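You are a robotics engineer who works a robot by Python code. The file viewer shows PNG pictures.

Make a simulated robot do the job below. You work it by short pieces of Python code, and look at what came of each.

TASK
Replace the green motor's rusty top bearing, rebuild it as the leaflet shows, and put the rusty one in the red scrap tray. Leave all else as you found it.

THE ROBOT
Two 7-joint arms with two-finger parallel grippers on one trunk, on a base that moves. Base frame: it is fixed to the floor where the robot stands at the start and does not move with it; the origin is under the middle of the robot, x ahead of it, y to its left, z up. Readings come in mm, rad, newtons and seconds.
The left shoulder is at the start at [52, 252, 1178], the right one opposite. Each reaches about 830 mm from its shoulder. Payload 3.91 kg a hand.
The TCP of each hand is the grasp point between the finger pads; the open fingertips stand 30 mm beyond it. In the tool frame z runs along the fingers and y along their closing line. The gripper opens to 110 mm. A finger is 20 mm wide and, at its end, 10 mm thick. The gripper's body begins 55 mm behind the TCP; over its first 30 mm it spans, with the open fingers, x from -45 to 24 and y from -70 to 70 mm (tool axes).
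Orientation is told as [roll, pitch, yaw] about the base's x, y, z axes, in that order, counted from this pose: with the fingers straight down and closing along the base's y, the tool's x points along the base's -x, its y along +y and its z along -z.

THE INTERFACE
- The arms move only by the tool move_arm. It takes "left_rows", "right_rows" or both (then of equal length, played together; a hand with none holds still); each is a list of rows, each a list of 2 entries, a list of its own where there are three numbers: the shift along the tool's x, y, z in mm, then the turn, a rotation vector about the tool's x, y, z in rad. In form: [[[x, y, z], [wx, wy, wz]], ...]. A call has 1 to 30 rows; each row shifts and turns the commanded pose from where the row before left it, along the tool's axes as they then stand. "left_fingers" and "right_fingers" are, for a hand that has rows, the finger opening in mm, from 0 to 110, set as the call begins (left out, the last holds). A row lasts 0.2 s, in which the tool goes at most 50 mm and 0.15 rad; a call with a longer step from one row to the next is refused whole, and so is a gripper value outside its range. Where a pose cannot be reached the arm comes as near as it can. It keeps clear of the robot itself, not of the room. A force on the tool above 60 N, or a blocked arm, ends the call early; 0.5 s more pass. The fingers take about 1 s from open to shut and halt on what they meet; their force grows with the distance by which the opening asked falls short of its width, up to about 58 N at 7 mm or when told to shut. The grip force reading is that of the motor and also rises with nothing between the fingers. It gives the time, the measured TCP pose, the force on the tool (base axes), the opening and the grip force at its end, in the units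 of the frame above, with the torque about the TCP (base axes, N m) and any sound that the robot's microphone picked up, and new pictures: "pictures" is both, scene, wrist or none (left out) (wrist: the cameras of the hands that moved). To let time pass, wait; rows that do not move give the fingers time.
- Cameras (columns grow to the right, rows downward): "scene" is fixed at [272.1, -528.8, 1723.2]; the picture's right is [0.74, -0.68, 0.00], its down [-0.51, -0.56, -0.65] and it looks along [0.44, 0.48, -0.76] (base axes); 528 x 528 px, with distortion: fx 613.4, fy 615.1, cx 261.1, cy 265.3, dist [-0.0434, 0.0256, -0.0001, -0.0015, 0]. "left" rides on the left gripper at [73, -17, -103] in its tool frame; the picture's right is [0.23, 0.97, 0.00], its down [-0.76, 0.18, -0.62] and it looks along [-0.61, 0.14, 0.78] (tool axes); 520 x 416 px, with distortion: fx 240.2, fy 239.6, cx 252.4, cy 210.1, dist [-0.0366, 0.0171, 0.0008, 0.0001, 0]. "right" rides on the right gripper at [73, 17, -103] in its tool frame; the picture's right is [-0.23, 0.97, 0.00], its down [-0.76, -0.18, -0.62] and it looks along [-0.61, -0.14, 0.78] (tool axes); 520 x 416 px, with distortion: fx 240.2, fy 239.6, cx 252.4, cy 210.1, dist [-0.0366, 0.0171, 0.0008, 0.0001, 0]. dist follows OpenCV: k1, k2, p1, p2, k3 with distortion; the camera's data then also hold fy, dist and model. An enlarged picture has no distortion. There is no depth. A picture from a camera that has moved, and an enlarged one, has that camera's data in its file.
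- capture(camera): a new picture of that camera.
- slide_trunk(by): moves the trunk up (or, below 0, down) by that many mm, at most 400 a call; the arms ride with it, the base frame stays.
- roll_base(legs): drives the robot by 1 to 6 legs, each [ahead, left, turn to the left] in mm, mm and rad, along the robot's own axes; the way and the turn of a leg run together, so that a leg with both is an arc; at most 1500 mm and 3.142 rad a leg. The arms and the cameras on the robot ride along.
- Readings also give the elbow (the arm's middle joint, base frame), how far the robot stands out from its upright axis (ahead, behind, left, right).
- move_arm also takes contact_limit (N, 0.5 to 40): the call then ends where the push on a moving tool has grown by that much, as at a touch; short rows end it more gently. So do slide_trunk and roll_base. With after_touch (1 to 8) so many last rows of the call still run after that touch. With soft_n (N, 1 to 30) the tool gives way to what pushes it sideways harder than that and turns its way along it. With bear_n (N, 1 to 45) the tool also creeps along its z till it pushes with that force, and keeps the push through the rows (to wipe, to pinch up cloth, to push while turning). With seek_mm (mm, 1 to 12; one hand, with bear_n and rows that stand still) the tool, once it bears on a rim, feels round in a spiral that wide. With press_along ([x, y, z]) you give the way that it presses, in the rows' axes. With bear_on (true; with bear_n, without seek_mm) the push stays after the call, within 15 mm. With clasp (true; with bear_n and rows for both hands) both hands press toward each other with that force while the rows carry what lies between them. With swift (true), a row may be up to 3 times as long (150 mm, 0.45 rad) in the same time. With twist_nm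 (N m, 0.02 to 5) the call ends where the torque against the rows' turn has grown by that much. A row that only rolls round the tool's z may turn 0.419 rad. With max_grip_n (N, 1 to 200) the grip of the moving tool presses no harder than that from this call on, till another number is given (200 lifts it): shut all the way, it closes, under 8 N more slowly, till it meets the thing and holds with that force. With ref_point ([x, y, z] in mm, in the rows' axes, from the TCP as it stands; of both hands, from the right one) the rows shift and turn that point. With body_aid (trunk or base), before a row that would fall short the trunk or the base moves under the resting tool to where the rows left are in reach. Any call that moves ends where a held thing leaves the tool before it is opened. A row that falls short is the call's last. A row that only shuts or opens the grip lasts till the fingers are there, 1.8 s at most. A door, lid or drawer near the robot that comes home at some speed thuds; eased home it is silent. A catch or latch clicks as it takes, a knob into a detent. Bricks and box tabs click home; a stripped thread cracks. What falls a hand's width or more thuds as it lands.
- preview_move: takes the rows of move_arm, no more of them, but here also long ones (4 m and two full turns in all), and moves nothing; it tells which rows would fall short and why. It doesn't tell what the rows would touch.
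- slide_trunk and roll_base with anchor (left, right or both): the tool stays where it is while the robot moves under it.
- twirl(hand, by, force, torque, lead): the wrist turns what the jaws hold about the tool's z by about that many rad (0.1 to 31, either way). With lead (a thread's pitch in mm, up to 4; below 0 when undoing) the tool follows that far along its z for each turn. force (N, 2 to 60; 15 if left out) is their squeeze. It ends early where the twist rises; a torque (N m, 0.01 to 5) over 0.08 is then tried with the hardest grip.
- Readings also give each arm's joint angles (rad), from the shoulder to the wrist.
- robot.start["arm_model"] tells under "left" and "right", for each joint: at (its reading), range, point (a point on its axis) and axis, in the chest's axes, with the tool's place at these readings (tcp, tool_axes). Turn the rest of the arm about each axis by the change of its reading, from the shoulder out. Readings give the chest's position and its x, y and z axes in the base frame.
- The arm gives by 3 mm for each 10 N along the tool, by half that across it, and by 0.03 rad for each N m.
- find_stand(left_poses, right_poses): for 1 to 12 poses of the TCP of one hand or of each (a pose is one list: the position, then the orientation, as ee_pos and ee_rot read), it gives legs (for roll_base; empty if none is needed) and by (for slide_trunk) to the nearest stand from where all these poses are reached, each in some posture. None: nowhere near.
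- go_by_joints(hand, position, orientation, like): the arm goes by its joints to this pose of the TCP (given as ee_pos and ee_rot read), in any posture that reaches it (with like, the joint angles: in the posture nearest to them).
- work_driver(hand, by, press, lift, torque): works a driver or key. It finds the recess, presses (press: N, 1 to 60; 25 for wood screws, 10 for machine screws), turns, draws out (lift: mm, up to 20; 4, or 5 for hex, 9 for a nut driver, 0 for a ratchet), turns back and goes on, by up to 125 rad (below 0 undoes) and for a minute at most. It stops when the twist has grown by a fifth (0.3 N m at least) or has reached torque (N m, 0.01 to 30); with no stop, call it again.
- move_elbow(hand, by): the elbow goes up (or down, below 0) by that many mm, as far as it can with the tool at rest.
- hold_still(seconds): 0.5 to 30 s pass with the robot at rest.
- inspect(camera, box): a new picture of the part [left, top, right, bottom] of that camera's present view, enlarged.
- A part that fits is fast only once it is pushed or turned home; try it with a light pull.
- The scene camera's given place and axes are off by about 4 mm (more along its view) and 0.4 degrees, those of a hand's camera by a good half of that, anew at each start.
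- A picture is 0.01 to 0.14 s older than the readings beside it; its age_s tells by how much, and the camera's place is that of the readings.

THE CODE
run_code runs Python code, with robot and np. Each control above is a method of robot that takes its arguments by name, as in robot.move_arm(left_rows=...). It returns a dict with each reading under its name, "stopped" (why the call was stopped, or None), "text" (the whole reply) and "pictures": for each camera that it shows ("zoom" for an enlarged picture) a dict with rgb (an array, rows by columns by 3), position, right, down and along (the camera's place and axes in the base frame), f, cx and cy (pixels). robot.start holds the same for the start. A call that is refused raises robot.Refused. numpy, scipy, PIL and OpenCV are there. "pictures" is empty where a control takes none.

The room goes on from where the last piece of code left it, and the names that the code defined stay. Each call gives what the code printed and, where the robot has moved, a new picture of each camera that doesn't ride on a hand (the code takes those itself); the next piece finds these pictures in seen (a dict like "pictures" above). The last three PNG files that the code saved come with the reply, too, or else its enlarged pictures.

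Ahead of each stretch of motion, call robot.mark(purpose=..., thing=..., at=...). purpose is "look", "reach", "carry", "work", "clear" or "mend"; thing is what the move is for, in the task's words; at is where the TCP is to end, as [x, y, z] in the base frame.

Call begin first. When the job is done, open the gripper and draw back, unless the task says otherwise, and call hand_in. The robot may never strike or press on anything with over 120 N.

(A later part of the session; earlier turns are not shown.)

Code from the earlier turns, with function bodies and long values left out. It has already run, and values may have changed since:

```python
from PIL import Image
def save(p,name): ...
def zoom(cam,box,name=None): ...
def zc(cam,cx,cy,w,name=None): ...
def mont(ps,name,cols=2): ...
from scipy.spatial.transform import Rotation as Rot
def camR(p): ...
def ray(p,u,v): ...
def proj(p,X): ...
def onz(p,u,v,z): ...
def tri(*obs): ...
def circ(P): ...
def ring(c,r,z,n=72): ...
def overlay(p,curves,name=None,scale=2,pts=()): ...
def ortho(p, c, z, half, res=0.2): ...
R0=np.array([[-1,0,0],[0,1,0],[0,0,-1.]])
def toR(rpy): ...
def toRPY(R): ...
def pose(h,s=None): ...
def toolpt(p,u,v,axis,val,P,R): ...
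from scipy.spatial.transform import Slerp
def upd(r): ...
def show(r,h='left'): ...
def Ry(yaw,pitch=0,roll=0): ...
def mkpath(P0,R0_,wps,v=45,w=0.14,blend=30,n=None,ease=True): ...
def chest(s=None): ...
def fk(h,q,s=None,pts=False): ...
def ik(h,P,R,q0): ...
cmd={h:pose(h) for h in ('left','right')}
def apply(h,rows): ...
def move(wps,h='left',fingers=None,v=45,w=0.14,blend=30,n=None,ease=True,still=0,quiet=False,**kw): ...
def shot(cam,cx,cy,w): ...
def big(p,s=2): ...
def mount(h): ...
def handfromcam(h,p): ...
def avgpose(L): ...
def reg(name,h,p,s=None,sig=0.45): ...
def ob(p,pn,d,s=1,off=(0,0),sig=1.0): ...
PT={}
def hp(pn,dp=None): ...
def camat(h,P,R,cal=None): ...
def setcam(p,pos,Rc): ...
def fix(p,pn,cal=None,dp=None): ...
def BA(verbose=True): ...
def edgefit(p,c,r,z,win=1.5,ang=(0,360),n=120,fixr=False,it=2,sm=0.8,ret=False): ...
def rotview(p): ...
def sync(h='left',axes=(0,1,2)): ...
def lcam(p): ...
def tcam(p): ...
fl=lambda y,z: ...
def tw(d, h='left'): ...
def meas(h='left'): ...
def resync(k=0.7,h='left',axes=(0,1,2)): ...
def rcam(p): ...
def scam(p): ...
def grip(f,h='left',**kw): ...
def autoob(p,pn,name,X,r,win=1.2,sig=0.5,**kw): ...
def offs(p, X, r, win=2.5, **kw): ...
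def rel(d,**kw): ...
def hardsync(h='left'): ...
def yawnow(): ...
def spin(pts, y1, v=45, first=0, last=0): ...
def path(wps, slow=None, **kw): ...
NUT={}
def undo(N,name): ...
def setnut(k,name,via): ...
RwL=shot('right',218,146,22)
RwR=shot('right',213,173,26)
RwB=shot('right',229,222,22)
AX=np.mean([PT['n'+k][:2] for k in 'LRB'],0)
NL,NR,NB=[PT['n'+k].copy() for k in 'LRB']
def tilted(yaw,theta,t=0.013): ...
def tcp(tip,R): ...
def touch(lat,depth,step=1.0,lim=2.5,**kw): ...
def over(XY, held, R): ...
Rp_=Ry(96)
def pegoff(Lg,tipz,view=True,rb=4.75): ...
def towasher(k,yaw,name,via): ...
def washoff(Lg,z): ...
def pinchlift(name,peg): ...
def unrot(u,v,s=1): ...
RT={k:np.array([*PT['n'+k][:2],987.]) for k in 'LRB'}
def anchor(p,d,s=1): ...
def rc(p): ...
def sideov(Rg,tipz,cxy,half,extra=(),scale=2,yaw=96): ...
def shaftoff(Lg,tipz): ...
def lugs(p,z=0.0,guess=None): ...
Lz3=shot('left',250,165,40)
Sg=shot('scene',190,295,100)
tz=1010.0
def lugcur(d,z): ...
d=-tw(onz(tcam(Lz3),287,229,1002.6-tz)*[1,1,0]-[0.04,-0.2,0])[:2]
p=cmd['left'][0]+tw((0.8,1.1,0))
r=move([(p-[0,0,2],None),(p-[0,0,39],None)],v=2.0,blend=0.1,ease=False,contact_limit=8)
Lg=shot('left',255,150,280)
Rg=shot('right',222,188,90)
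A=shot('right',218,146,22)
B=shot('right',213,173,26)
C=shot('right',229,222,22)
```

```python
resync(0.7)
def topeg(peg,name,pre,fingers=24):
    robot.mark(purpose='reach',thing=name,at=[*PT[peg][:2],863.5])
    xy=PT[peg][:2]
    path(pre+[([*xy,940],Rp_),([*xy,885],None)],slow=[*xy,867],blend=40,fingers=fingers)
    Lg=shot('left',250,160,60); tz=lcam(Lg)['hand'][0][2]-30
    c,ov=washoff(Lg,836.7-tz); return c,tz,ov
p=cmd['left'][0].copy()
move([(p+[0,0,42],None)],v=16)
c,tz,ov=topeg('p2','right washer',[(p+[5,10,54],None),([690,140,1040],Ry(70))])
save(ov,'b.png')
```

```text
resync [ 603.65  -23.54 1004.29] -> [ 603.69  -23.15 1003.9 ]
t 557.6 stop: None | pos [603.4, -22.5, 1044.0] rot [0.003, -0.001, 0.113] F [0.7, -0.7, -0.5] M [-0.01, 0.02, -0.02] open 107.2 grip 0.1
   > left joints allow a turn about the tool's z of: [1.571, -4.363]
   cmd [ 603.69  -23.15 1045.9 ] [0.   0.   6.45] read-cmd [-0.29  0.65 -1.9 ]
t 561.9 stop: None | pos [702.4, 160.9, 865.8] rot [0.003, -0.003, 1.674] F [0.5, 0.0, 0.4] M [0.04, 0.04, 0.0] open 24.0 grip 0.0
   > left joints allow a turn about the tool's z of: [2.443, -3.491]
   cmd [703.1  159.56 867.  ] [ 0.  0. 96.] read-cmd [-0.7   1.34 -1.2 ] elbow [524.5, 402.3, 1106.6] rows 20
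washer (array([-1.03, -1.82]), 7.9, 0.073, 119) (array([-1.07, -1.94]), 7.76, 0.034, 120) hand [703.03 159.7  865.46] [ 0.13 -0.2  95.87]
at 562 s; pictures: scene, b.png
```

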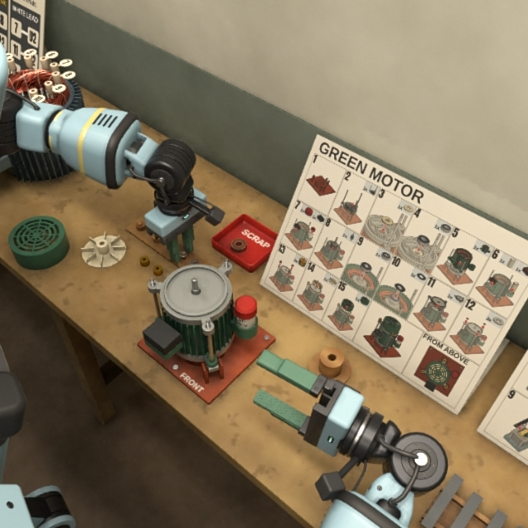

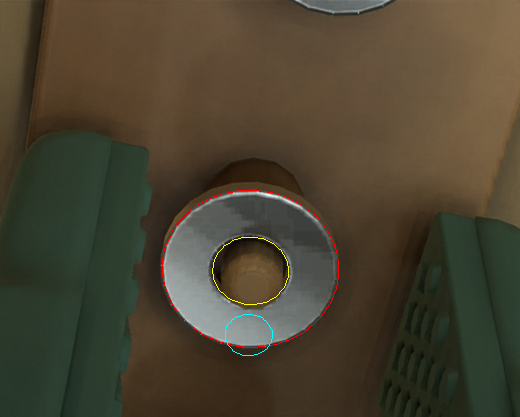

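```python
def pickwasher(c,tz,name,k):
    rel((0.7*c[0],0.75*c[1],832.6-tz),n=2)
    Lg=shot('left',250,160,60); tz=lcam(Lg)['hand'][0][2]-30; c,ov=washoff(Lg,836.7-tz)
    r=grip(0,max_grip_n=10); assert 13<r['left_opening']<16.5
    robot.mark(purpose='carry',thing=name,at=[*PT['n'+k][:2],1006])
    p=cmd['left'][0].copy(); r=move([(p+[0,0,12],None)],v=3.5); assert not r['stopped']
    Lg=shot('left',250,163,50); wz=836.7-tz; c,ov=washoff(Lg,wz); return c,wz,ov
def torod(k,c,yaw,via,tipz):
    R=Ry(yaw); xy=over(PT['n'+k],c,R); p=cmd['left'][0].copy()
    Rm=Slerp([0,1],Rot.from_matrix([cmd['left'][1],R]))(0.5).as_matrix()
    path([(p+[0,0,50],None),(via,Rm),([*xy,1056],R),([*xy,tipz+44],None)],slow=[*xy,tipz+30],blend=40,v=40)
RB={'L':(226,146),'R':(224,171),'B':(236,222)}
def rodlook(k,held,hz,yaw,hr=3.4):
    Lg=shot('left',250,157,50); Rg=shot('right',*RB[k],26); P_,R_=lcam(Lg)['hand']; tz=P_[2]-30; t=tcam(Lg); print('tips',tz,np.degrees(toRPY(R_)))
    x=R0@(R_.T@(RT[k]-P_))-[0,0,-30]
    lo=x[:2]+(R0@R_.T@np.array([0,0,-12.6]))[:2]
    a=edgefit(t,lo,8.5,974.4-tz,2.0,ang=(140,230),fixr=True,it=3); print('expect',x,'lug',a,'held',held)
    e=np.array([np.cos(np.radians(yaw)),np.sin(np.radians(yaw))]); cw=RT[k][:2]-tw(a[0]-held)[:2]
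    mont([overlay(t,[ring(a[0],8.5,974.4-tz),ring(a[0],2,987-tz),ring(a[0],3,986-tz),ring(held,hr,hz)]),
          rotview(overlay(rc(Rg),[ring(RT[k],2,987),ring(cw,8,tz+hz)]))],'b.png')
    Image.open('b.png').resize((1400,700)).save('c.png')
    return t,tz,a[0]
Wc,wz,ov=pickwasher(c,tz,'right washer','R')
torod('R',Wc,96,[680,110,1056],987.5)
t,tz,lc=rodlook('R',Wc,wz,96)
```

```text
t 562.6 stop: None | pos [703.7, 159.8, 861.4] rot [0.003, -0.003, 1.674] F [0.0, 0.9, 0.8] M [0.03, -0.02, 0.0] open 24.0 grip 0.0
   > left joints allow a turn about the tool's z of: [2.443, -3.491]
   cmd [704.53 158.98 864.14] [ 0.  0. 96.] read-cmd [-0.83  0.82 -2.74]
washer (array([-0.7,  0.9]), 7.9, 0.068, 120) (array([-0.73,  0.82]), 7.79, 0.036, 120) hand [704.56 159.68 861.72] [ 0.15 -0.2  95.9 ]
t 564.1 stop: None | pos [703.6, 159.7, 861.4] rot [0.003, -0.003, 1.674] F [-0.1, 0.4, 0.0] M [0.0, -0.01, 0.0] open 14.8 grip 12.3
   > left joints allow a turn about the tool's z of: [2.443, -3.491]
t 565.5 stop: None | pos [704.0, 160.1, 874.3] rot [0.003, -0.003, 1.674] F [-0.4, 0.3, -0.6] M [-0.01, 0.03, -0.02] open 14.8 grip 11.3
   > left joints allow a turn about the tool's z of: [2.443, -3.491]
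   cmd [704.53 158.98 876.14] [ 0.  0. 96.] read-cmd [-0.53  1.12 -1.84]
washer (array([0.01, 0.34]), 7.9, 0.184, 120) (array([0.01, 0.23]), 7.78, 0.051, 103) hand [704.4  159.21 873.77] [ 0.18 -0.19 95.9 ]
t 569.2 stop: None | pos [575.4, -85.6, 1015.7] rot [0.003, -0.003, 1.674] F [-0.8, -0.5, -0.4] M [0.0, 0.0, 0.02] open 14.7 grip 11.9
   > left joints allow a turn about the tool's z of: [3.142, -2.793]
   cmd [ 575.67  -87.3  1017.5 ] [ 0.  0. 96.] read-cmd [-0.27  1.7  -1.8 ] elbow [583.0, 221.9, 1168.9] rows 17
tips 985.0347758908788 [ 0.09 -0.19 95.91]
expect [-1.26  0.77  1.97] lug (array([-1.53, -0.26]), 8.5, 0.127, 120) held [0.01 0.34]
at 569 s; pictures: scene, c.png
```

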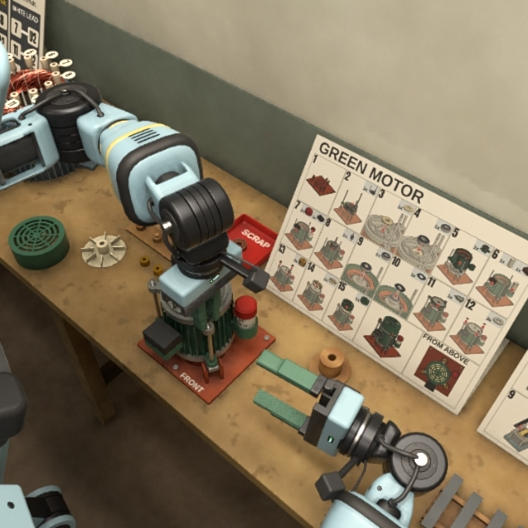

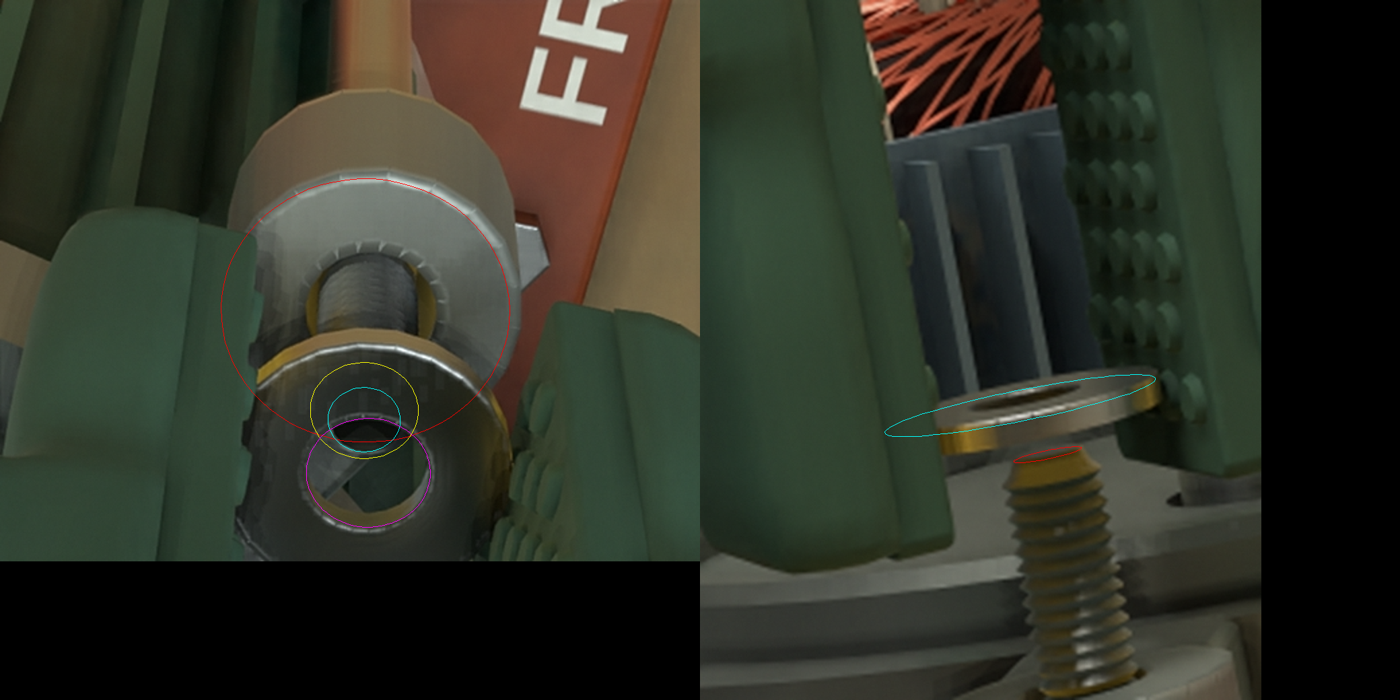

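```python
def slide(lat,depth,step=1.4,lim=4):
    p=cmd['left'][0]+tw((lat[0],lat[1],0)); p[2]=cmd['left'][0][2]
    r=move([(p-[0,0,0.3],None),(p-[0,0,depth],None)],v=step,blend=0.1,ease=False,contact_limit=lim)
    if r['stopped']: sync(axes=(2,)); resync(1.0,axes=(2,))
    return r
robot.mark(purpose='work',thing='right washer',at=[*NR[:2],1005.5])
r=slide((-1.15,-0.2),9.4)
Lg=shot('left',250,163,50); Rg=shot('right',217,172,30)
mont([Lg,rotview(Rg)],'b.png'); print(lcam(Lg)['hand'][0])
```

```text
t 571.1 stop: None | pos [576.6, -88.0, 1007.0] rot [0.003, -0.003, 1.674] F [-0.3, 0.3, 0.6] M [-0.02, -0.03, 0.01] open 14.7 grip 11.6
   > left joints allow a turn about the tool's z of: [3.142, -2.793]
   cmd [ 575.99  -88.42 1008.1 ] [ 0.  0. 96.] read-cmd [ 0.61  0.42 -1.1 ]
[ 577.13  -88.72 1006.85]
at 571 s; pictures: scene, b.png
```

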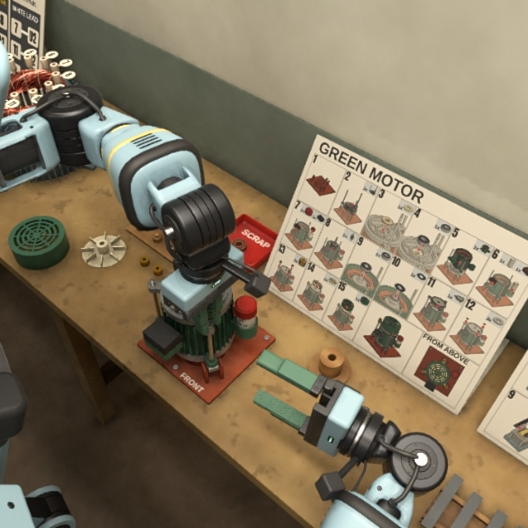

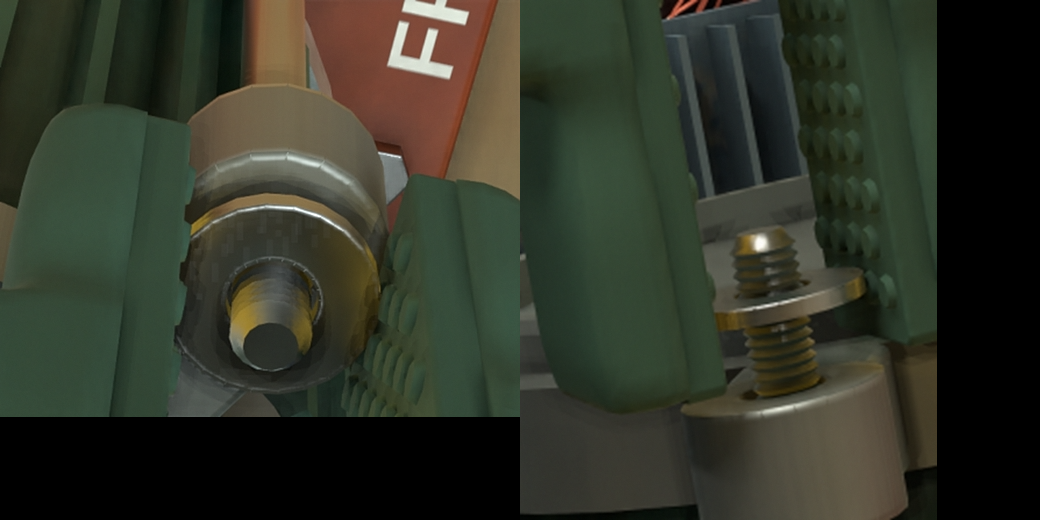

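```python
robot.mark(purpose='clear',thing='right washer',at=[*NR[:2],1040])
grip(21)
Rg=shot('right',214,172,30)
resync(0.6); p=cmd['left'][0].copy()
move([(p+[0,0,16],None)],v=8)
c,tz,ov=topeg('p1','left washer',[(p+[0,0,50],None),([685,100,1048],Rp_)])
mont([rotview(Rg),ov],'b.png')
```

```text
t 571.7 stop: None | pos [576.6, -87.9, 1006.7] rot [0.003, -0.003, 1.674] F [-0.8, 0.0, -0.4] M [0.01, 0.0, -0.01] open 20.8 grip 0.0
   > left joints allow a turn about the tool's z of: [3.142, -2.793]
   resync [ 577.13  -88.62 1006.55] -> [ 576.67  -88.54 1007.17]
t 572.8 stop: None | pos [575.5, -88.6, 1021.5] rot [0.003, -0.003, 1.674] F [0.5, -0.2, 0.6] M [0.01, 0.0, -0.01] open 20.8 grip 0.1
   > left joints allow a turn about the tool's z of: [3.142, -2.793]
   cmd [ 576.67  -88.54 1023.17] [ 0.  0. 96.] read-cmd [-1.17 -0.06 -1.67]
t 576.4 stop: None | pos [704.8, 129.4, 865.9] rot [0.002, -0.002, 1.672] F [0.4, -0.6, 0.1] M [-0.02, 0.03, 0.0] open 24.0 grip 0.1
   > left joints allow a turn about the tool's z of: [2.618, -3.491]
   cmd [706.36 128.06 867.  ] [ 0.  0. 96.] read-cmd [-1.56  1.34 -1.1 ] elbow [537.1, 381.4, 1106.0] rows 17
washer (array([-1.28, -1.31]), 7.9, 0.067, 120) (array([-1.28, -1.34]), 7.82, 0.033, 120) hand [705.48 128.67 866.54] [ 0.12 -0.15 95.79]
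at 576 s; pictures: scene, b.png
```

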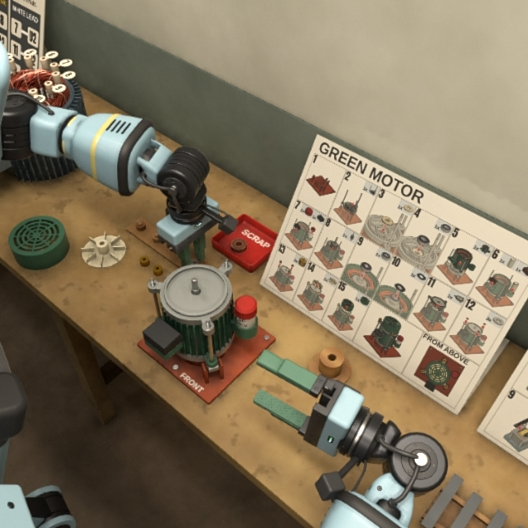

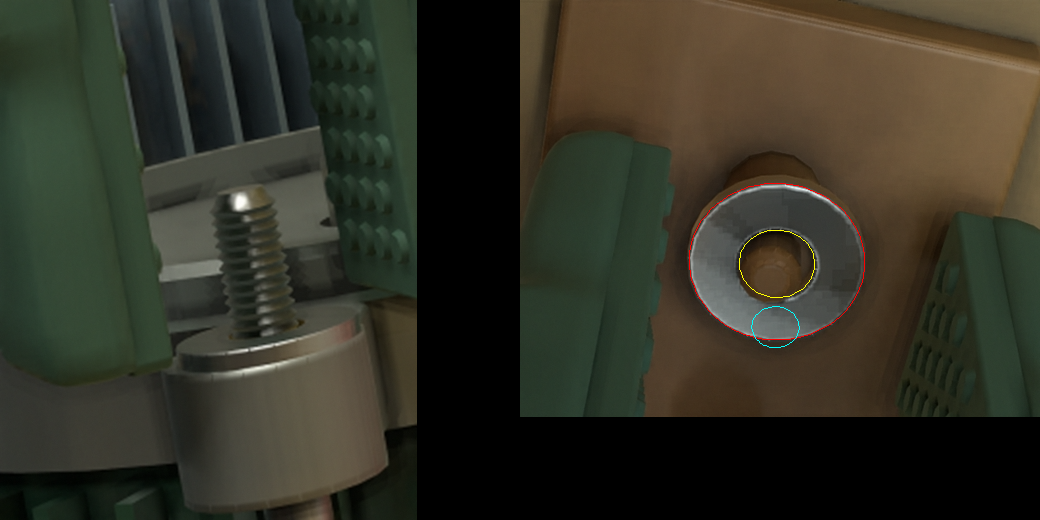

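```python
Wc,wz,ov=pickwasher(c*[1,0.55],tz-0.9,'left washer','L')
torod('L',Wc,96,[670,112,1040],988.0)
t,tz,lc=rodlook('L',Wc,wz,96)
```

```text
t 577.1 stop: None | pos [706.6, 127.4, 863.3] rot [0.002, -0.003, 1.672] F [-0.1, -0.5, 0.2] M [-0.02, 0.02, 0.01] open 24.0 grip 0.0
   > left joints allow a turn about the tool's z of: [2.618, -3.491]
   cmd [707.   127.22 863.96] [ 0.  0. 96.] read-cmd [-0.4   0.18 -0.66]
washer (array([ 0.18, -0.21]), 7.9, 0.067, 119) (array([ 0.17, -0.24]), 7.83, 0.034, 119) hand [706.32 127.28 863.41] [ 0.06 -0.17 95.85]
t 578.7 stop: None | pos [707.1, 127.3, 863.1] rot [0.0, -0.003, 1.672] F [1.0, 0.0, 0.3] M [0.0, 0.03, 0.0] open 14.2 grip 11.5
   > left joints allow a turn about the tool's z of: [2.618, -3.491]
t 580.1 stop: None | pos [707.3, 128.2, 874.0] rot [0.0, -0.003, 1.672] F [0.4, -0.2, -0.1] M [-0.01, 0.01, 0.0] open 14.3 grip 12.4
   > left joints allow a turn about the tool's z of: [2.618, -3.491]
   cmd [707.   127.22 875.96] [ 0.  0. 96.] read-cmd [ 0.3   0.98 -1.96]
washer (array([0.43, 0.45]), 7.9, 0.227, 119) (array([0.49, 0.28]), 7.77, 0.036, 93) hand [706.89 127.82 873.64] [ 0.01 -0.16 95.83]
t 583.2 stop: None | pos [561.0, 33.7, 1017.1] rot [0.002, -0.003, 1.672] F [0.2, 0.4, -0.5] M [0.01, 0.03, 0.0] open 14.3 grip 12.2
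   > left joints allow a turn about the tool's z of: [3.142, -2.793]
   cmd [ 562.17   32.32 1018.  ] [ 0.  0. 96.] read-cmd [-1.17  1.38 -0.9 ] elbow [558.7, 338.8, 1167.7] rows 15
tips 986.656111095559 [ 0.15 -0.19 95.82]
expect [-0.04  0.09  0.34] lug (array([-0.92,  0.18]), 8.5, 0.147, 69) held [0.43 0.45]
at 583 s; pictures: scene, c.png
```

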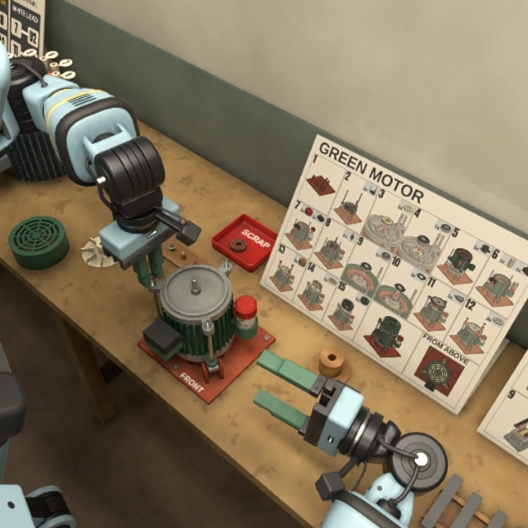

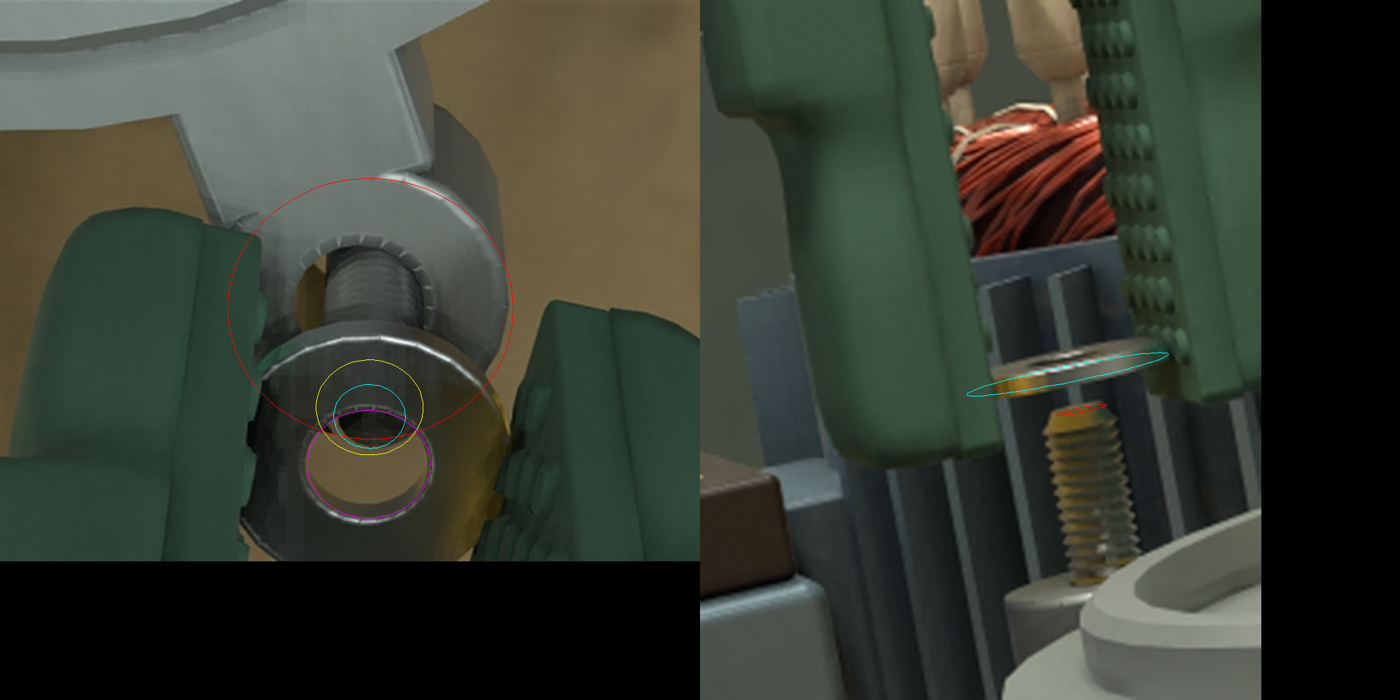

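```python
robot.mark(purpose='work',thing='left washer',at=[*NL[:2],1005.5])
r=slide((-0.9,0.1),11.2)
Lg=shot('left',250,163,50); Rg=shot('right',220,146,26)
mont([Lg,rotview(Rg)],'b.png'); print(lcam(Lg)['hand'][0])
```

```text
t 585.4 stop: None | pos [561.1, 33.6, 1004.9] rot [0.0, -0.004, 1.672] F [0.9, -0.4, 0.0] M [0.02, 0.0, 0.04] open 14.3 grip 11.9
   > left joints allow a turn about the tool's z of: [3.142, -2.793]
   cmd [ 562.17   31.41 1006.8 ] [ 0.  0. 96.] read-cmd [-1.07  2.19 -1.9 ]
[ 561.37   32.3  1004.68]
at 585 s; pictures: scene, b.png
```

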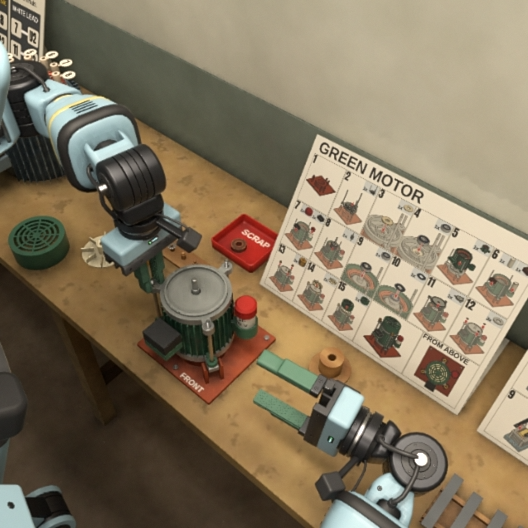

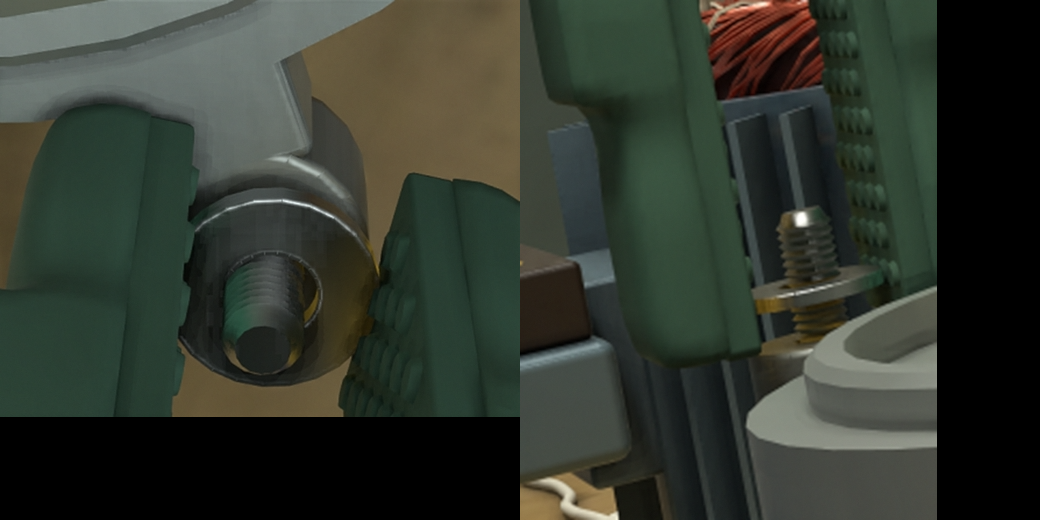

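```python
robot.mark(purpose='clear',thing='left washer',at=[*NL[:2],1040])
grip(21)
Rg=shot('right',220,146,26)
resync(0.6); p=cmd['left'][0].copy()
move([(p+[0,0,16],None)],v=8)
c,tz,ov=topeg('p3','rear washer',[(p+[0,5,44],None),([680,160,1030],Rp_)])
mont([rotview(Rg),ov],'b.png')
```

```text
t 586.0 stop: None | pos [561.0, 33.4, 1004.6] rot [0.0, -0.004, 1.673] F [-0.3, 0.3, -0.1] M [0.03, 0.01, -0.01] open 21.3 grip 0.0
   > left joints allow a turn about the tool's z of: [3.142, -2.793]
   resync [ 561.34   32.15 1004.39] -> [ 561.67   31.86 1005.36]
t 587.1 stop: None | pos [562.3, 32.5, 1021.3] rot [0.001, -0.004, 1.673] F [0.6, 0.3, -0.1] M [0.01, -0.01, 0.01] open 21.3 grip 0.0
   > left joints allow a turn about the tool's z of: [3.142, -2.793]
   cmd [ 561.67   31.86 1021.36] [ 0.  0. 96.] read-cmd [ 0.63  0.64 -0.06]
t 590.4 stop: None | pos [700.1, 192.2, 868.2] rot [0.0, -0.002, 1.673] F [-0.4, -0.2, 0.5] M [0.0, 0.04, -0.02] open 24.3 grip 0.1
   > left joints allow a turn about the tool's z of: [2.443, -3.491]
   cmd [699.64 191.47 867.  ] [ 0.  0. 96.] read-cmd [0.46 0.73 1.2 ] elbow [506.3, 428.3, 1113.6] rows 15
washer (array([-0.55, -0.5 ]), 7.9, 0.086, 120) (array([-0.58, -0.57]), 7.79, 0.035, 120) hand [699.83 190.92 867.7 ] [ 0.01 -0.13 95.86]
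at 590 s; pictures: scene, b.png
```

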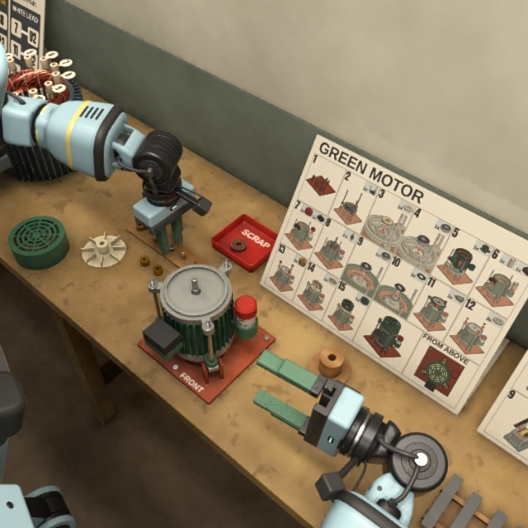

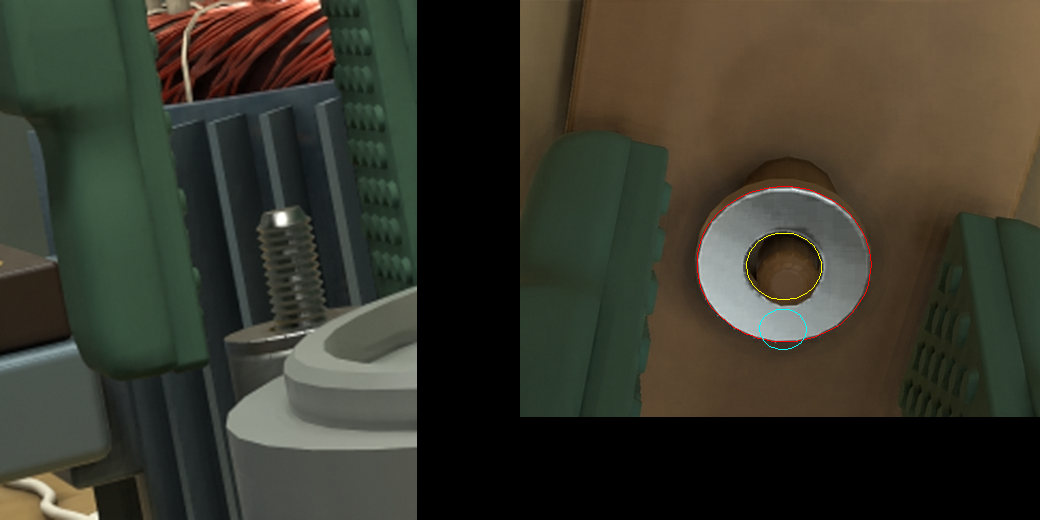

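```python
Wc,wz,ov=pickwasher(c*[0.6,0.4],tz-1.0,'rear washer','B')
torod('B',Wc,96,[697,150,1035],988.0)
t,tz,lc=rodlook('B',Wc,wz,96)
```

```text
t 591.0 stop: None | pos [699.1, 192.0, 863.4] rot [0.002, -0.003, 1.674] F [0.5, 0.5, -0.3] M [0.01, -0.04, 0.01] open 24.3 grip 0.1
   > left joints allow a turn about the tool's z of: [2.443, -3.491]
   cmd [699.82 191.26 862.9 ] [ 0.  0. 96.] read-cmd [-0.72  0.74  0.5 ]
washer (array([-0.29, -0.85]), 7.9, 0.066, 120) (array([-0.3 , -0.89]), 7.82, 0.035, 120) hand [699.18 191.02 862.73] [ 0.14 -0.17 95.9 ]
t 592.2 stop: None | pos [698.8, 192.4, 864.6] rot [-0.001, -0.003, 1.675] F [1.0, 0.0, 0.6] M [0.03, 0.01, 0.01] open 14.5 grip 11.6
   > left joints allow a turn about the tool's z of: [2.443, -3.491]
t 593.8 stop: None | pos [699.5, 191.5, 876.0] rot [0.001, -0.003, 1.675] F [0.5, 0.8, 0.7] M [0.0, 0.02, 0.0] open 14.5 grip 11.7
   > left joints allow a turn about the tool's z of: [2.443, -3.491]
   cmd [699.82 191.26 874.9 ] [ 0.  0. 96.] read-cmd [-0.32  0.24  1.1 ]
washer (array([-0.64,  0.38]), 7.9, 0.222, 120) (array([-0.63,  0.23]), 7.77, 0.02, 89) hand [700.06 191.42 876.28] [ 0.08 -0.22 95.91]
t 597.6 stop: None | pos [674.3, -13.0, 1018.4] rot [0.001, -0.003, 1.675] F [-0.2, -0.4, 0.5] M [-0.02, -0.03, 0.01] open 14.5 grip 11.9
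   > left joints allow a turn about the tool's z of: [2.793, -3.142]
   cmd [ 672.92  -14.9  1018.  ] [ 0.  0. 96.] read-cmd [1.38 1.9  0.4 ] elbow [576.0, 278.0, 1170.2] rows 15
tips 987.8808392084177 [ 0.06 -0.18 95.96]
expect [-1.51  2.05 -0.88] lug (array([-3.21,  0.18]), 8.5, 0.054, 120) held [-0.64  0.38]
at 598 s; pictures: scene, c.png
```

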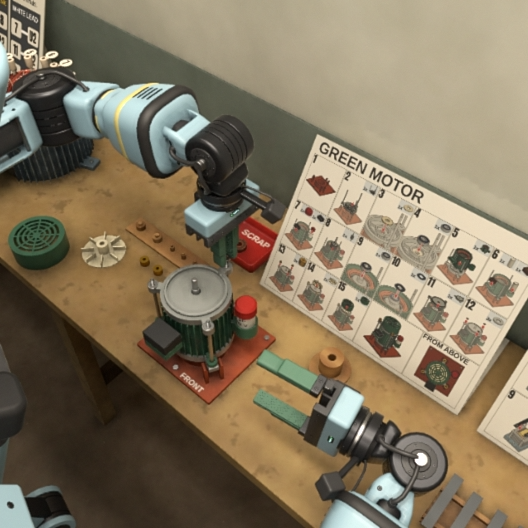

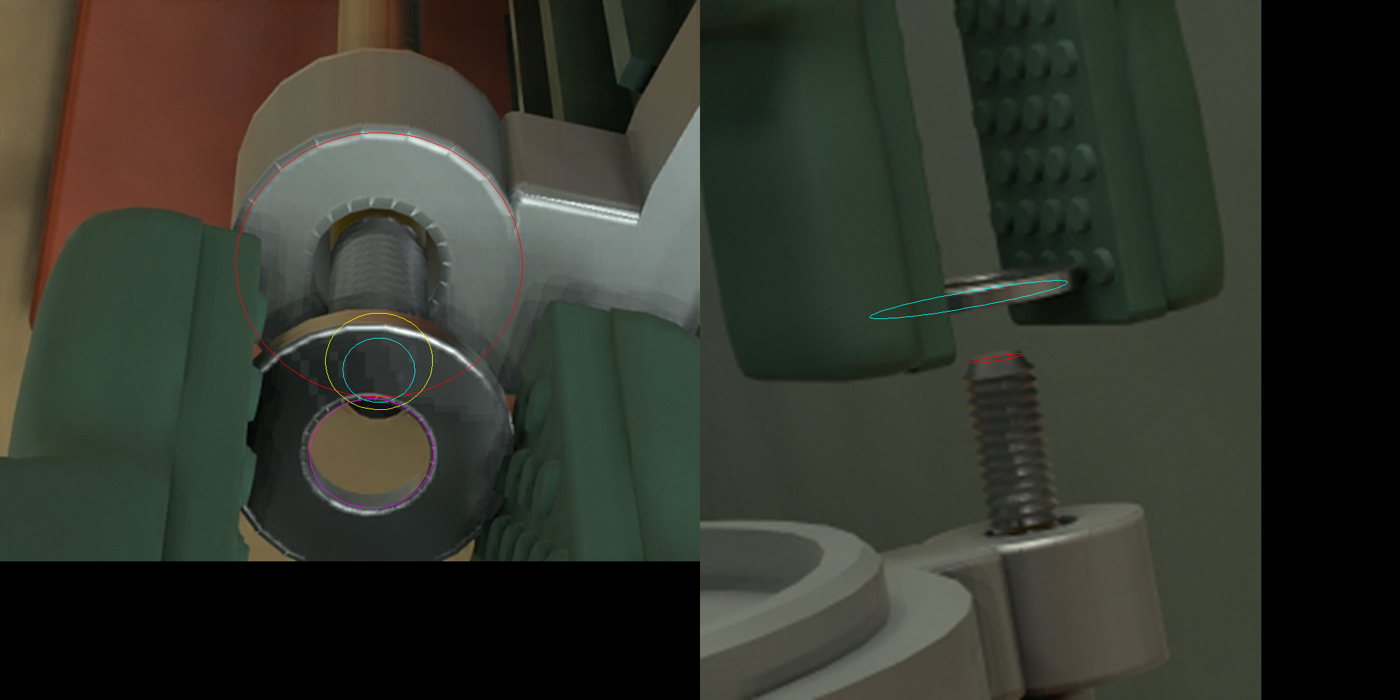

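```python
robot.mark(purpose='work',thing='rear washer',at=[*NB[:2],1007])
r=slide((-1.35,0.0),11.2)
Lg=shot('left',250,163,50); Rg=shot('right',232,222,26)
mont([Lg,rotview(Rg)],'b.png'); print(lcam(Lg)['hand'][0])
```

```text
t 600.3 stop: None | pos [672.9, -14.5, 1007.6] rot [0.001, -0.003, 1.675] F [0.4, 1.4, 0.0] M [0.05, -0.02, 0.02] open 14.5 grip 11.6
   > left joints allow a turn about the tool's z of: [2.793, -3.142]
   cmd [ 673.07  -16.25 1006.8 ] [ 0.  0. 96.] read-cmd [-0.17  1.75  0.8 ]
[ 673.43  -15.35 1006.85]
at 600 s; pictures: scene, b.png
```

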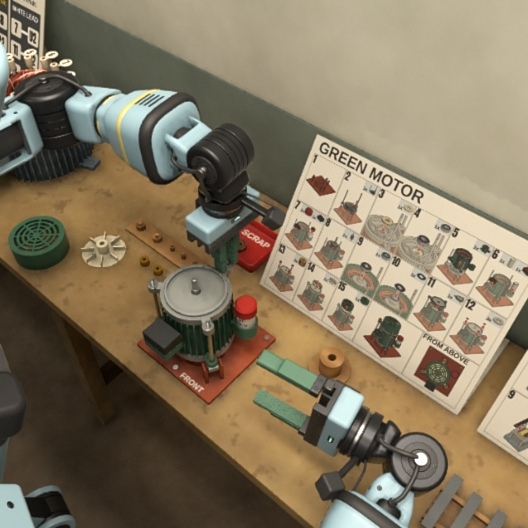

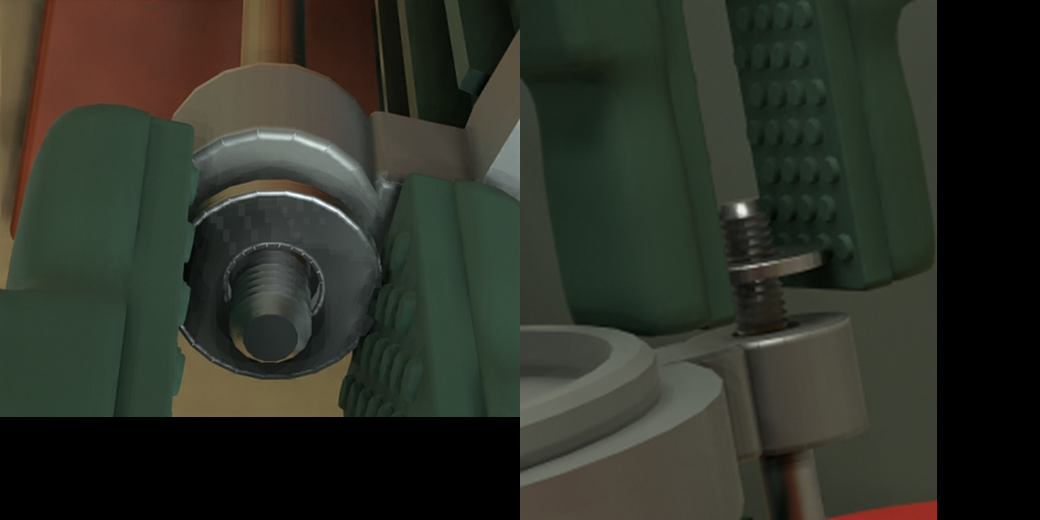

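```python
robot.mark(purpose='clear',thing='rear washer',at=[*NB[:2],1040])
grip(18.5)
resync(0.6); p=cmd['left'][0].copy()
move([(p+[0,0,16],None)],v=8)
def tonut(k,name,pre):
    xy=NUT[k][:2]; robot.mark(purpose='reach',thing=name,at=[*xy,855])
    path(pre+[([*xy,935],Rp_),([*xy,878],None)],slow=[*xy,861],blend=40,fingers=30)
    Lg=shot('left',250,160,70); X1,X2=offs(Lg,[*xy,832],9,win=2.0,it=3); return X1,Lg
X1,Lg=tonut('B','rear thumb nut',[(p+[0,5,44],None),([648,170,1030],Rp_)])
A=shot('scene',152,285,22); B=shot('scene',208,328,22); C=shot('scene',226,265,22)
mont([Lg,A,B,C],'b.png')
```

```text
t 600.9 stop: None | pos [672.8, -14.7, 1007.6] rot [0.001, -0.005, 1.675] F [0.8, -0.2, -0.5] M [-0.02, 0.0, 0.02] open 18.4 grip 0.0
   > left joints allow a turn about the tool's z of: [2.793, -3.142]
   resync [ 673.32  -15.58 1006.86] -> [ 673.22  -15.84 1006.84]
t 602.0 stop: None | pos [672.4, -14.2, 1022.0] rot [0.001, -0.005, 1.675] F [0.1, -0.1, 0.4] M [0.0, -0.01, -0.04] open 18.4 grip 0.0
   > left joints allow a turn about the tool's z of: [2.793, -3.142]
   cmd [ 673.22  -15.84 1022.84] [ 0.  0. 96.] read-cmd [-0.82  1.64 -0.84]
t 605.4 stop: None | pos [641.5, 205.4, 861.2] rot [0.001, -0.003, 1.675] F [0.3, 0.0, -0.7] M [-0.01, 0.01, 0.03] open 30.5 grip 0.1
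   > left joints allow a turn about the tool's z of: [2.618, -3.316]
   cmd [641.78 203.07 861.  ] [ 0.  0. 96.] read-cmd [-0.28  2.33  0.2 ] elbow [475.8, 455.8, 1115.0] rows 16
   expect [-1.73  0.35  1.84] seen [-1.69 -0.21  1.84] r 9.0 by size [-1.69 -0.21  1.84] 0.005 115 hand [641.98 204.74 860.16] [ 0.05 -0.17 95.9 ]
at 605 s; pictures: scene, b.png
```

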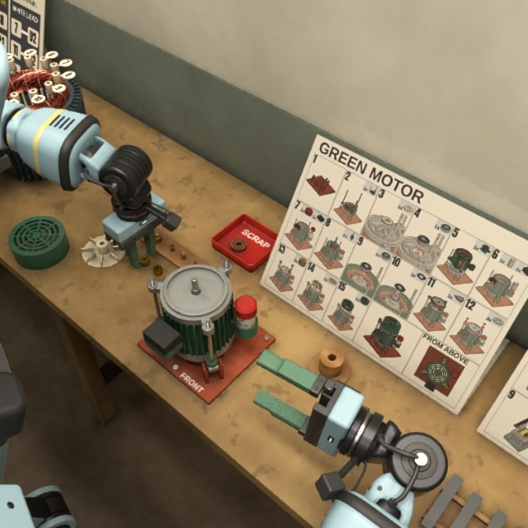

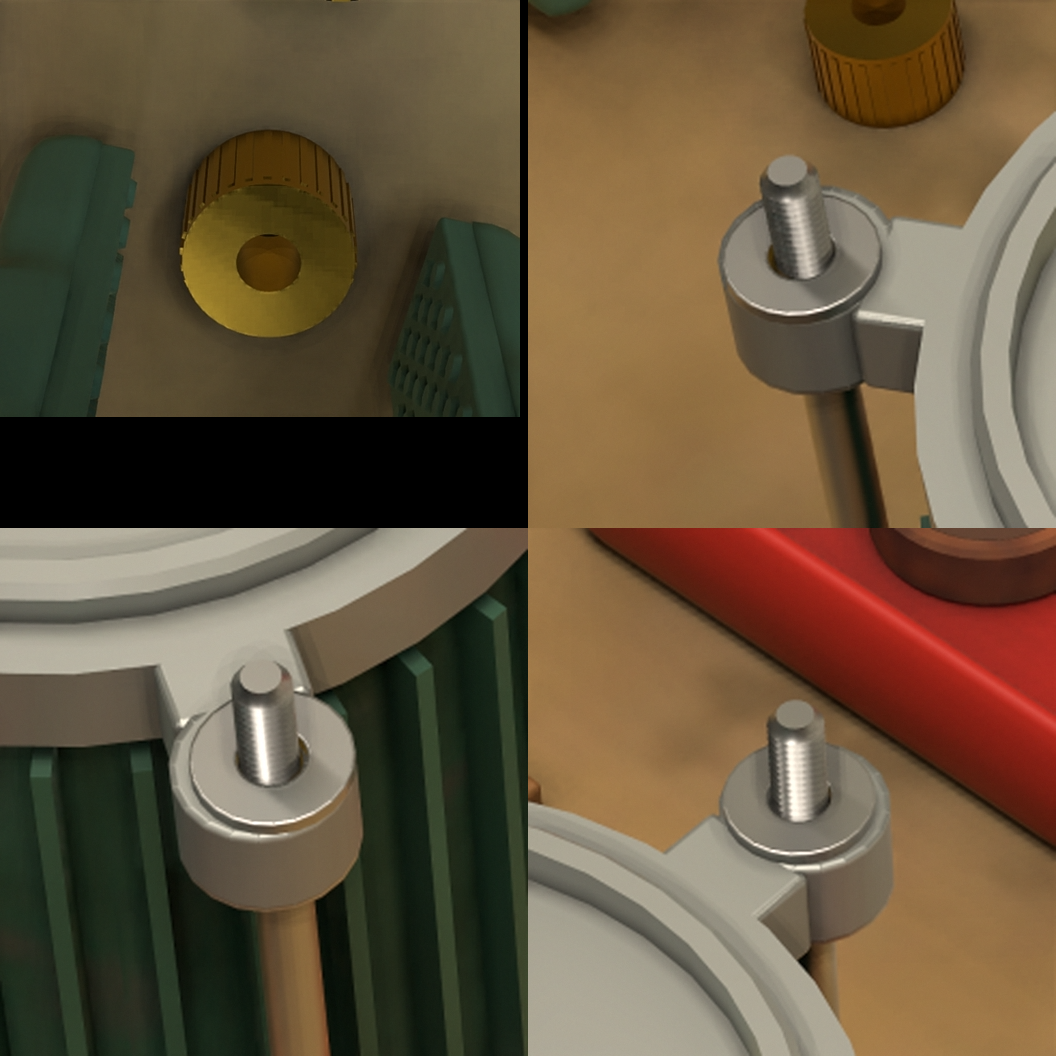

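```python
def picknut(X1,k,name):
    rel((0.75*X1[0],0.5*X1[1],X1[2]-6.8),n=2,fingers=26)
    r=grip(0,max_grip_n=20); assert 15<r['left_opening']<18.5
    Lg=shot('left',250,165,60); a,b=offs(Lg,[*NUT[k][:2],832],9,win=1.5,it=3)
    robot.mark(purpose='carry',thing=name,at=[*PT['n'+k][:2],1015])
    p=cmd['left'][0].copy(); move([(p+[0,0,14],None)],v=7)
    return a
def nutlook(k,held,yaw=96):
    Lg=shot('left',250,152,56); Rg=shot('right',RB[k][0]+2,RB[k][1],30); P_,R_=lcam(Lg)['hand']; tz=P_[2]-30; t=tcam(Lg); print('tips',tz,np.degrees(toRPY(R_)))
    x=R0@(R_.T@(RT[k]-P_))-[0,0,-30]
    a=edgefit(t,x[:2],7.8,976-tz,2.0,ang=(130,250),fixr=True,it=3); n=edgefit(t,held,9,held[2],1.0,ang=(110,270)); print('expect',x,'washer',a,'nut',n)
    cw=RT[k][:2]-tw(a[0]-held[:2])[:2]
    mont([overlay(t,[ring(a[0],7.8,976-tz),ring(a[0],3,976-tz),ring(a[0],3,986-tz),ring(held,9,held[2]),ring(held,9,held[2]-12)]),
          rotview(overlay(rc(Rg),[ring(RT[k],2,987),ring(cw,9,tz+held[2]-12)]))],'b.png')
    Image.open('b.png').resize((1400,700)).save('c.png')
    return t,tz,a[0]
Nh=picknut(X1,'B','rear thumb nut')
torod('B',Nh,96,[650,170,1045],1002-Nh[2])
t,tz,lc=nutlook('B',Nh)
```

```text
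t 606.2 stop: None | pos [642.1, 202.1, 856.6] rot [0.001, -0.003, 1.675] F [0.1, 0.0, 0.2] M [0.0, -0.02, -0.01] open 25.2 grip 0.1
   > left joints allow a turn about the tool's z of: [2.618, -3.316]
   cmd [642.01 201.82 856.04] [ 0.  0. 96.] read-cmd [0.09 0.28 0.56]
t 607.3 stop: None | pos [642.0, 202.2, 856.6] rot [0.001, -0.003, 1.675] F [-0.4, 0.7, -0.5] M [0.0, -0.02, 0.0] open 17.1 grip 16.4
   > left joints allow a turn about the tool's z of: [2.618, -3.316]
   expect [1.39 0.43 5.95] seen [0.98 0.24 5.95] r 9.04 by size [0.65 0.17 6.51] 0.042 117 hand [642.41 201.67 856.05] [ 0.13 -0.18 95.96]
t 608.5 stop: None | pos [641.7, 202.4, 871.1] rot [0.001, -0.003, 1.675] F [-0.6, 0.0, -0.3] M [-0.01, 0.01, -0.02] open 17.1 grip 16.2
   > left joints allow a turn about the tool's z of: [2.618, -3.316]
   cmd [642.01 201.82 870.04] [ 0.  0. 96.] read-cmd [-0.31  0.58  1.06]
t 611.7 stop: None | pos [673.3, -16.0, 1024.6] rot [0.004, -0.005, 1.674] F [0.1, -0.5, -1.0] M [0.0, 0.0, -0.01] open 17.1 grip 16.8
   > left joints allow a turn about the tool's z of: [2.793, -3.142]
   cmd [ 672.96  -16.53 1026.05] [ 0.  0. 96.] read-cmd [ 0.34  0.53 -1.45] elbow [578.9, 273.1, 1174.5] rows 16
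tips 994.8713061216752 [ 0.2  -0.3  95.86]
expect [ 0.88  0.46 -7.88] washer (array([0.63, 0.43]), 7.8, 0.007, 120) nut (array([0.95, 0.31]), 9.05, 0.135, 107)
at 612 s; pictures: scene, c.png
```

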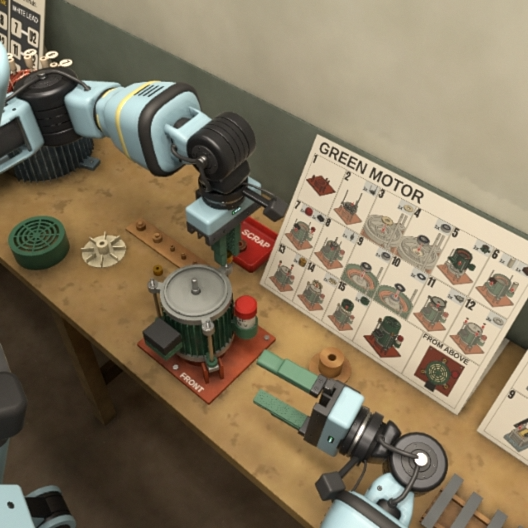

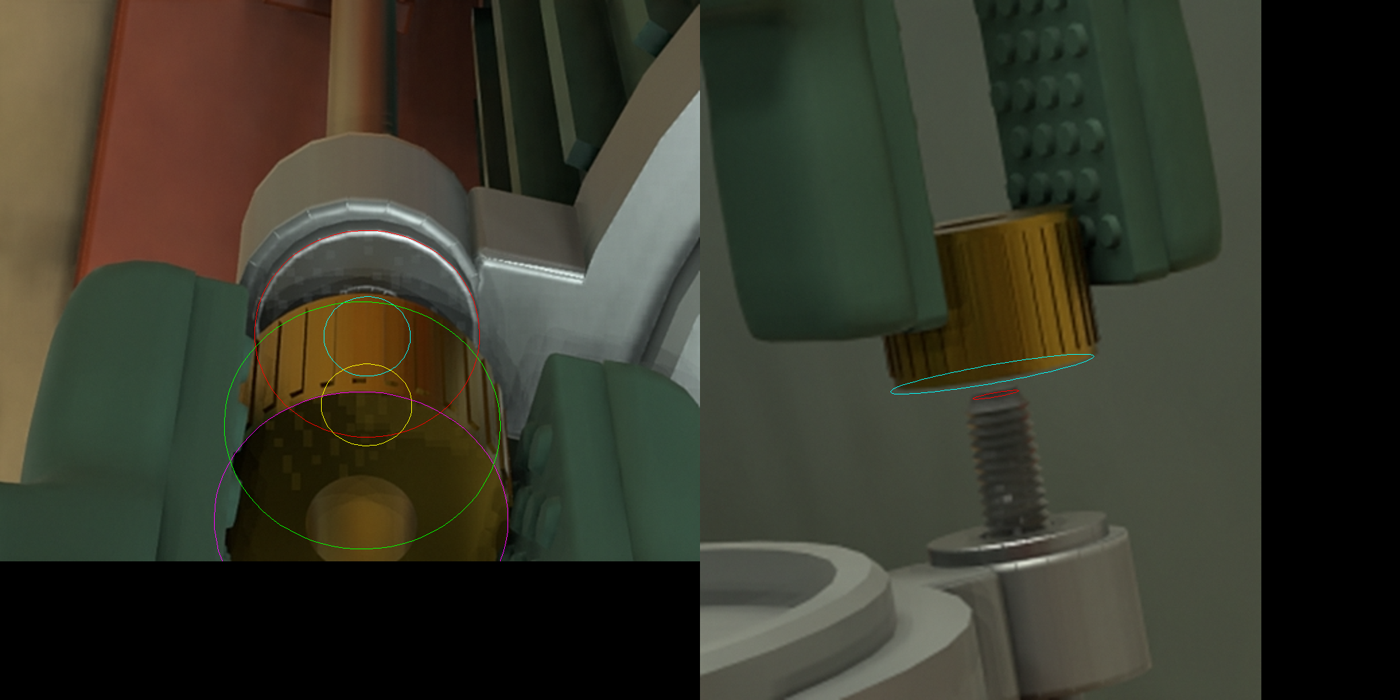

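```python
robot.mark(purpose='work',thing='rear thumb nut',at=[*NB[:2],1011])
r=slide((-0.1,0.1),13,step=1.2,lim=4)
Lg=shot('left',250,160,60); Rg=shot('right',234,222,26)
mont([Lg,rotview(Rg)],'b.png'); print(lcam(Lg)['hand'][0])
```

```text
t 614.3 stop: stopped in row 10 (left hand): the force on the tool changed by as much as was asked; the commanded pose now lies on the row's line, as far along as the tool got | pos [672.9, -15.0, 1015.7] rot [0.002, -0.003, 1.674] F [0.6, -0.2, -0.1] M [-0.03, -0.02, 0.04] open 17.1 grip 16.5
   > left joints allow a turn about the tool's z of: [2.793, -3.142]
   > stopped in row 10 (left hand): the force on the tool changed by as much as was asked; the commanded pose now lies on the row's line, as far along as the tool got
   cmd [ 672.87  -16.64 1013.05] [ 0.  0. 96.] read-cmd [0.03 1.64 2.65]
   resync [ 673.36  -15.54 1015.42] -> [ 672.87  -16.64 1015.42]
[ 673.36  -15.54 1015.42]
at 614 s; pictures: scene, b.png
```

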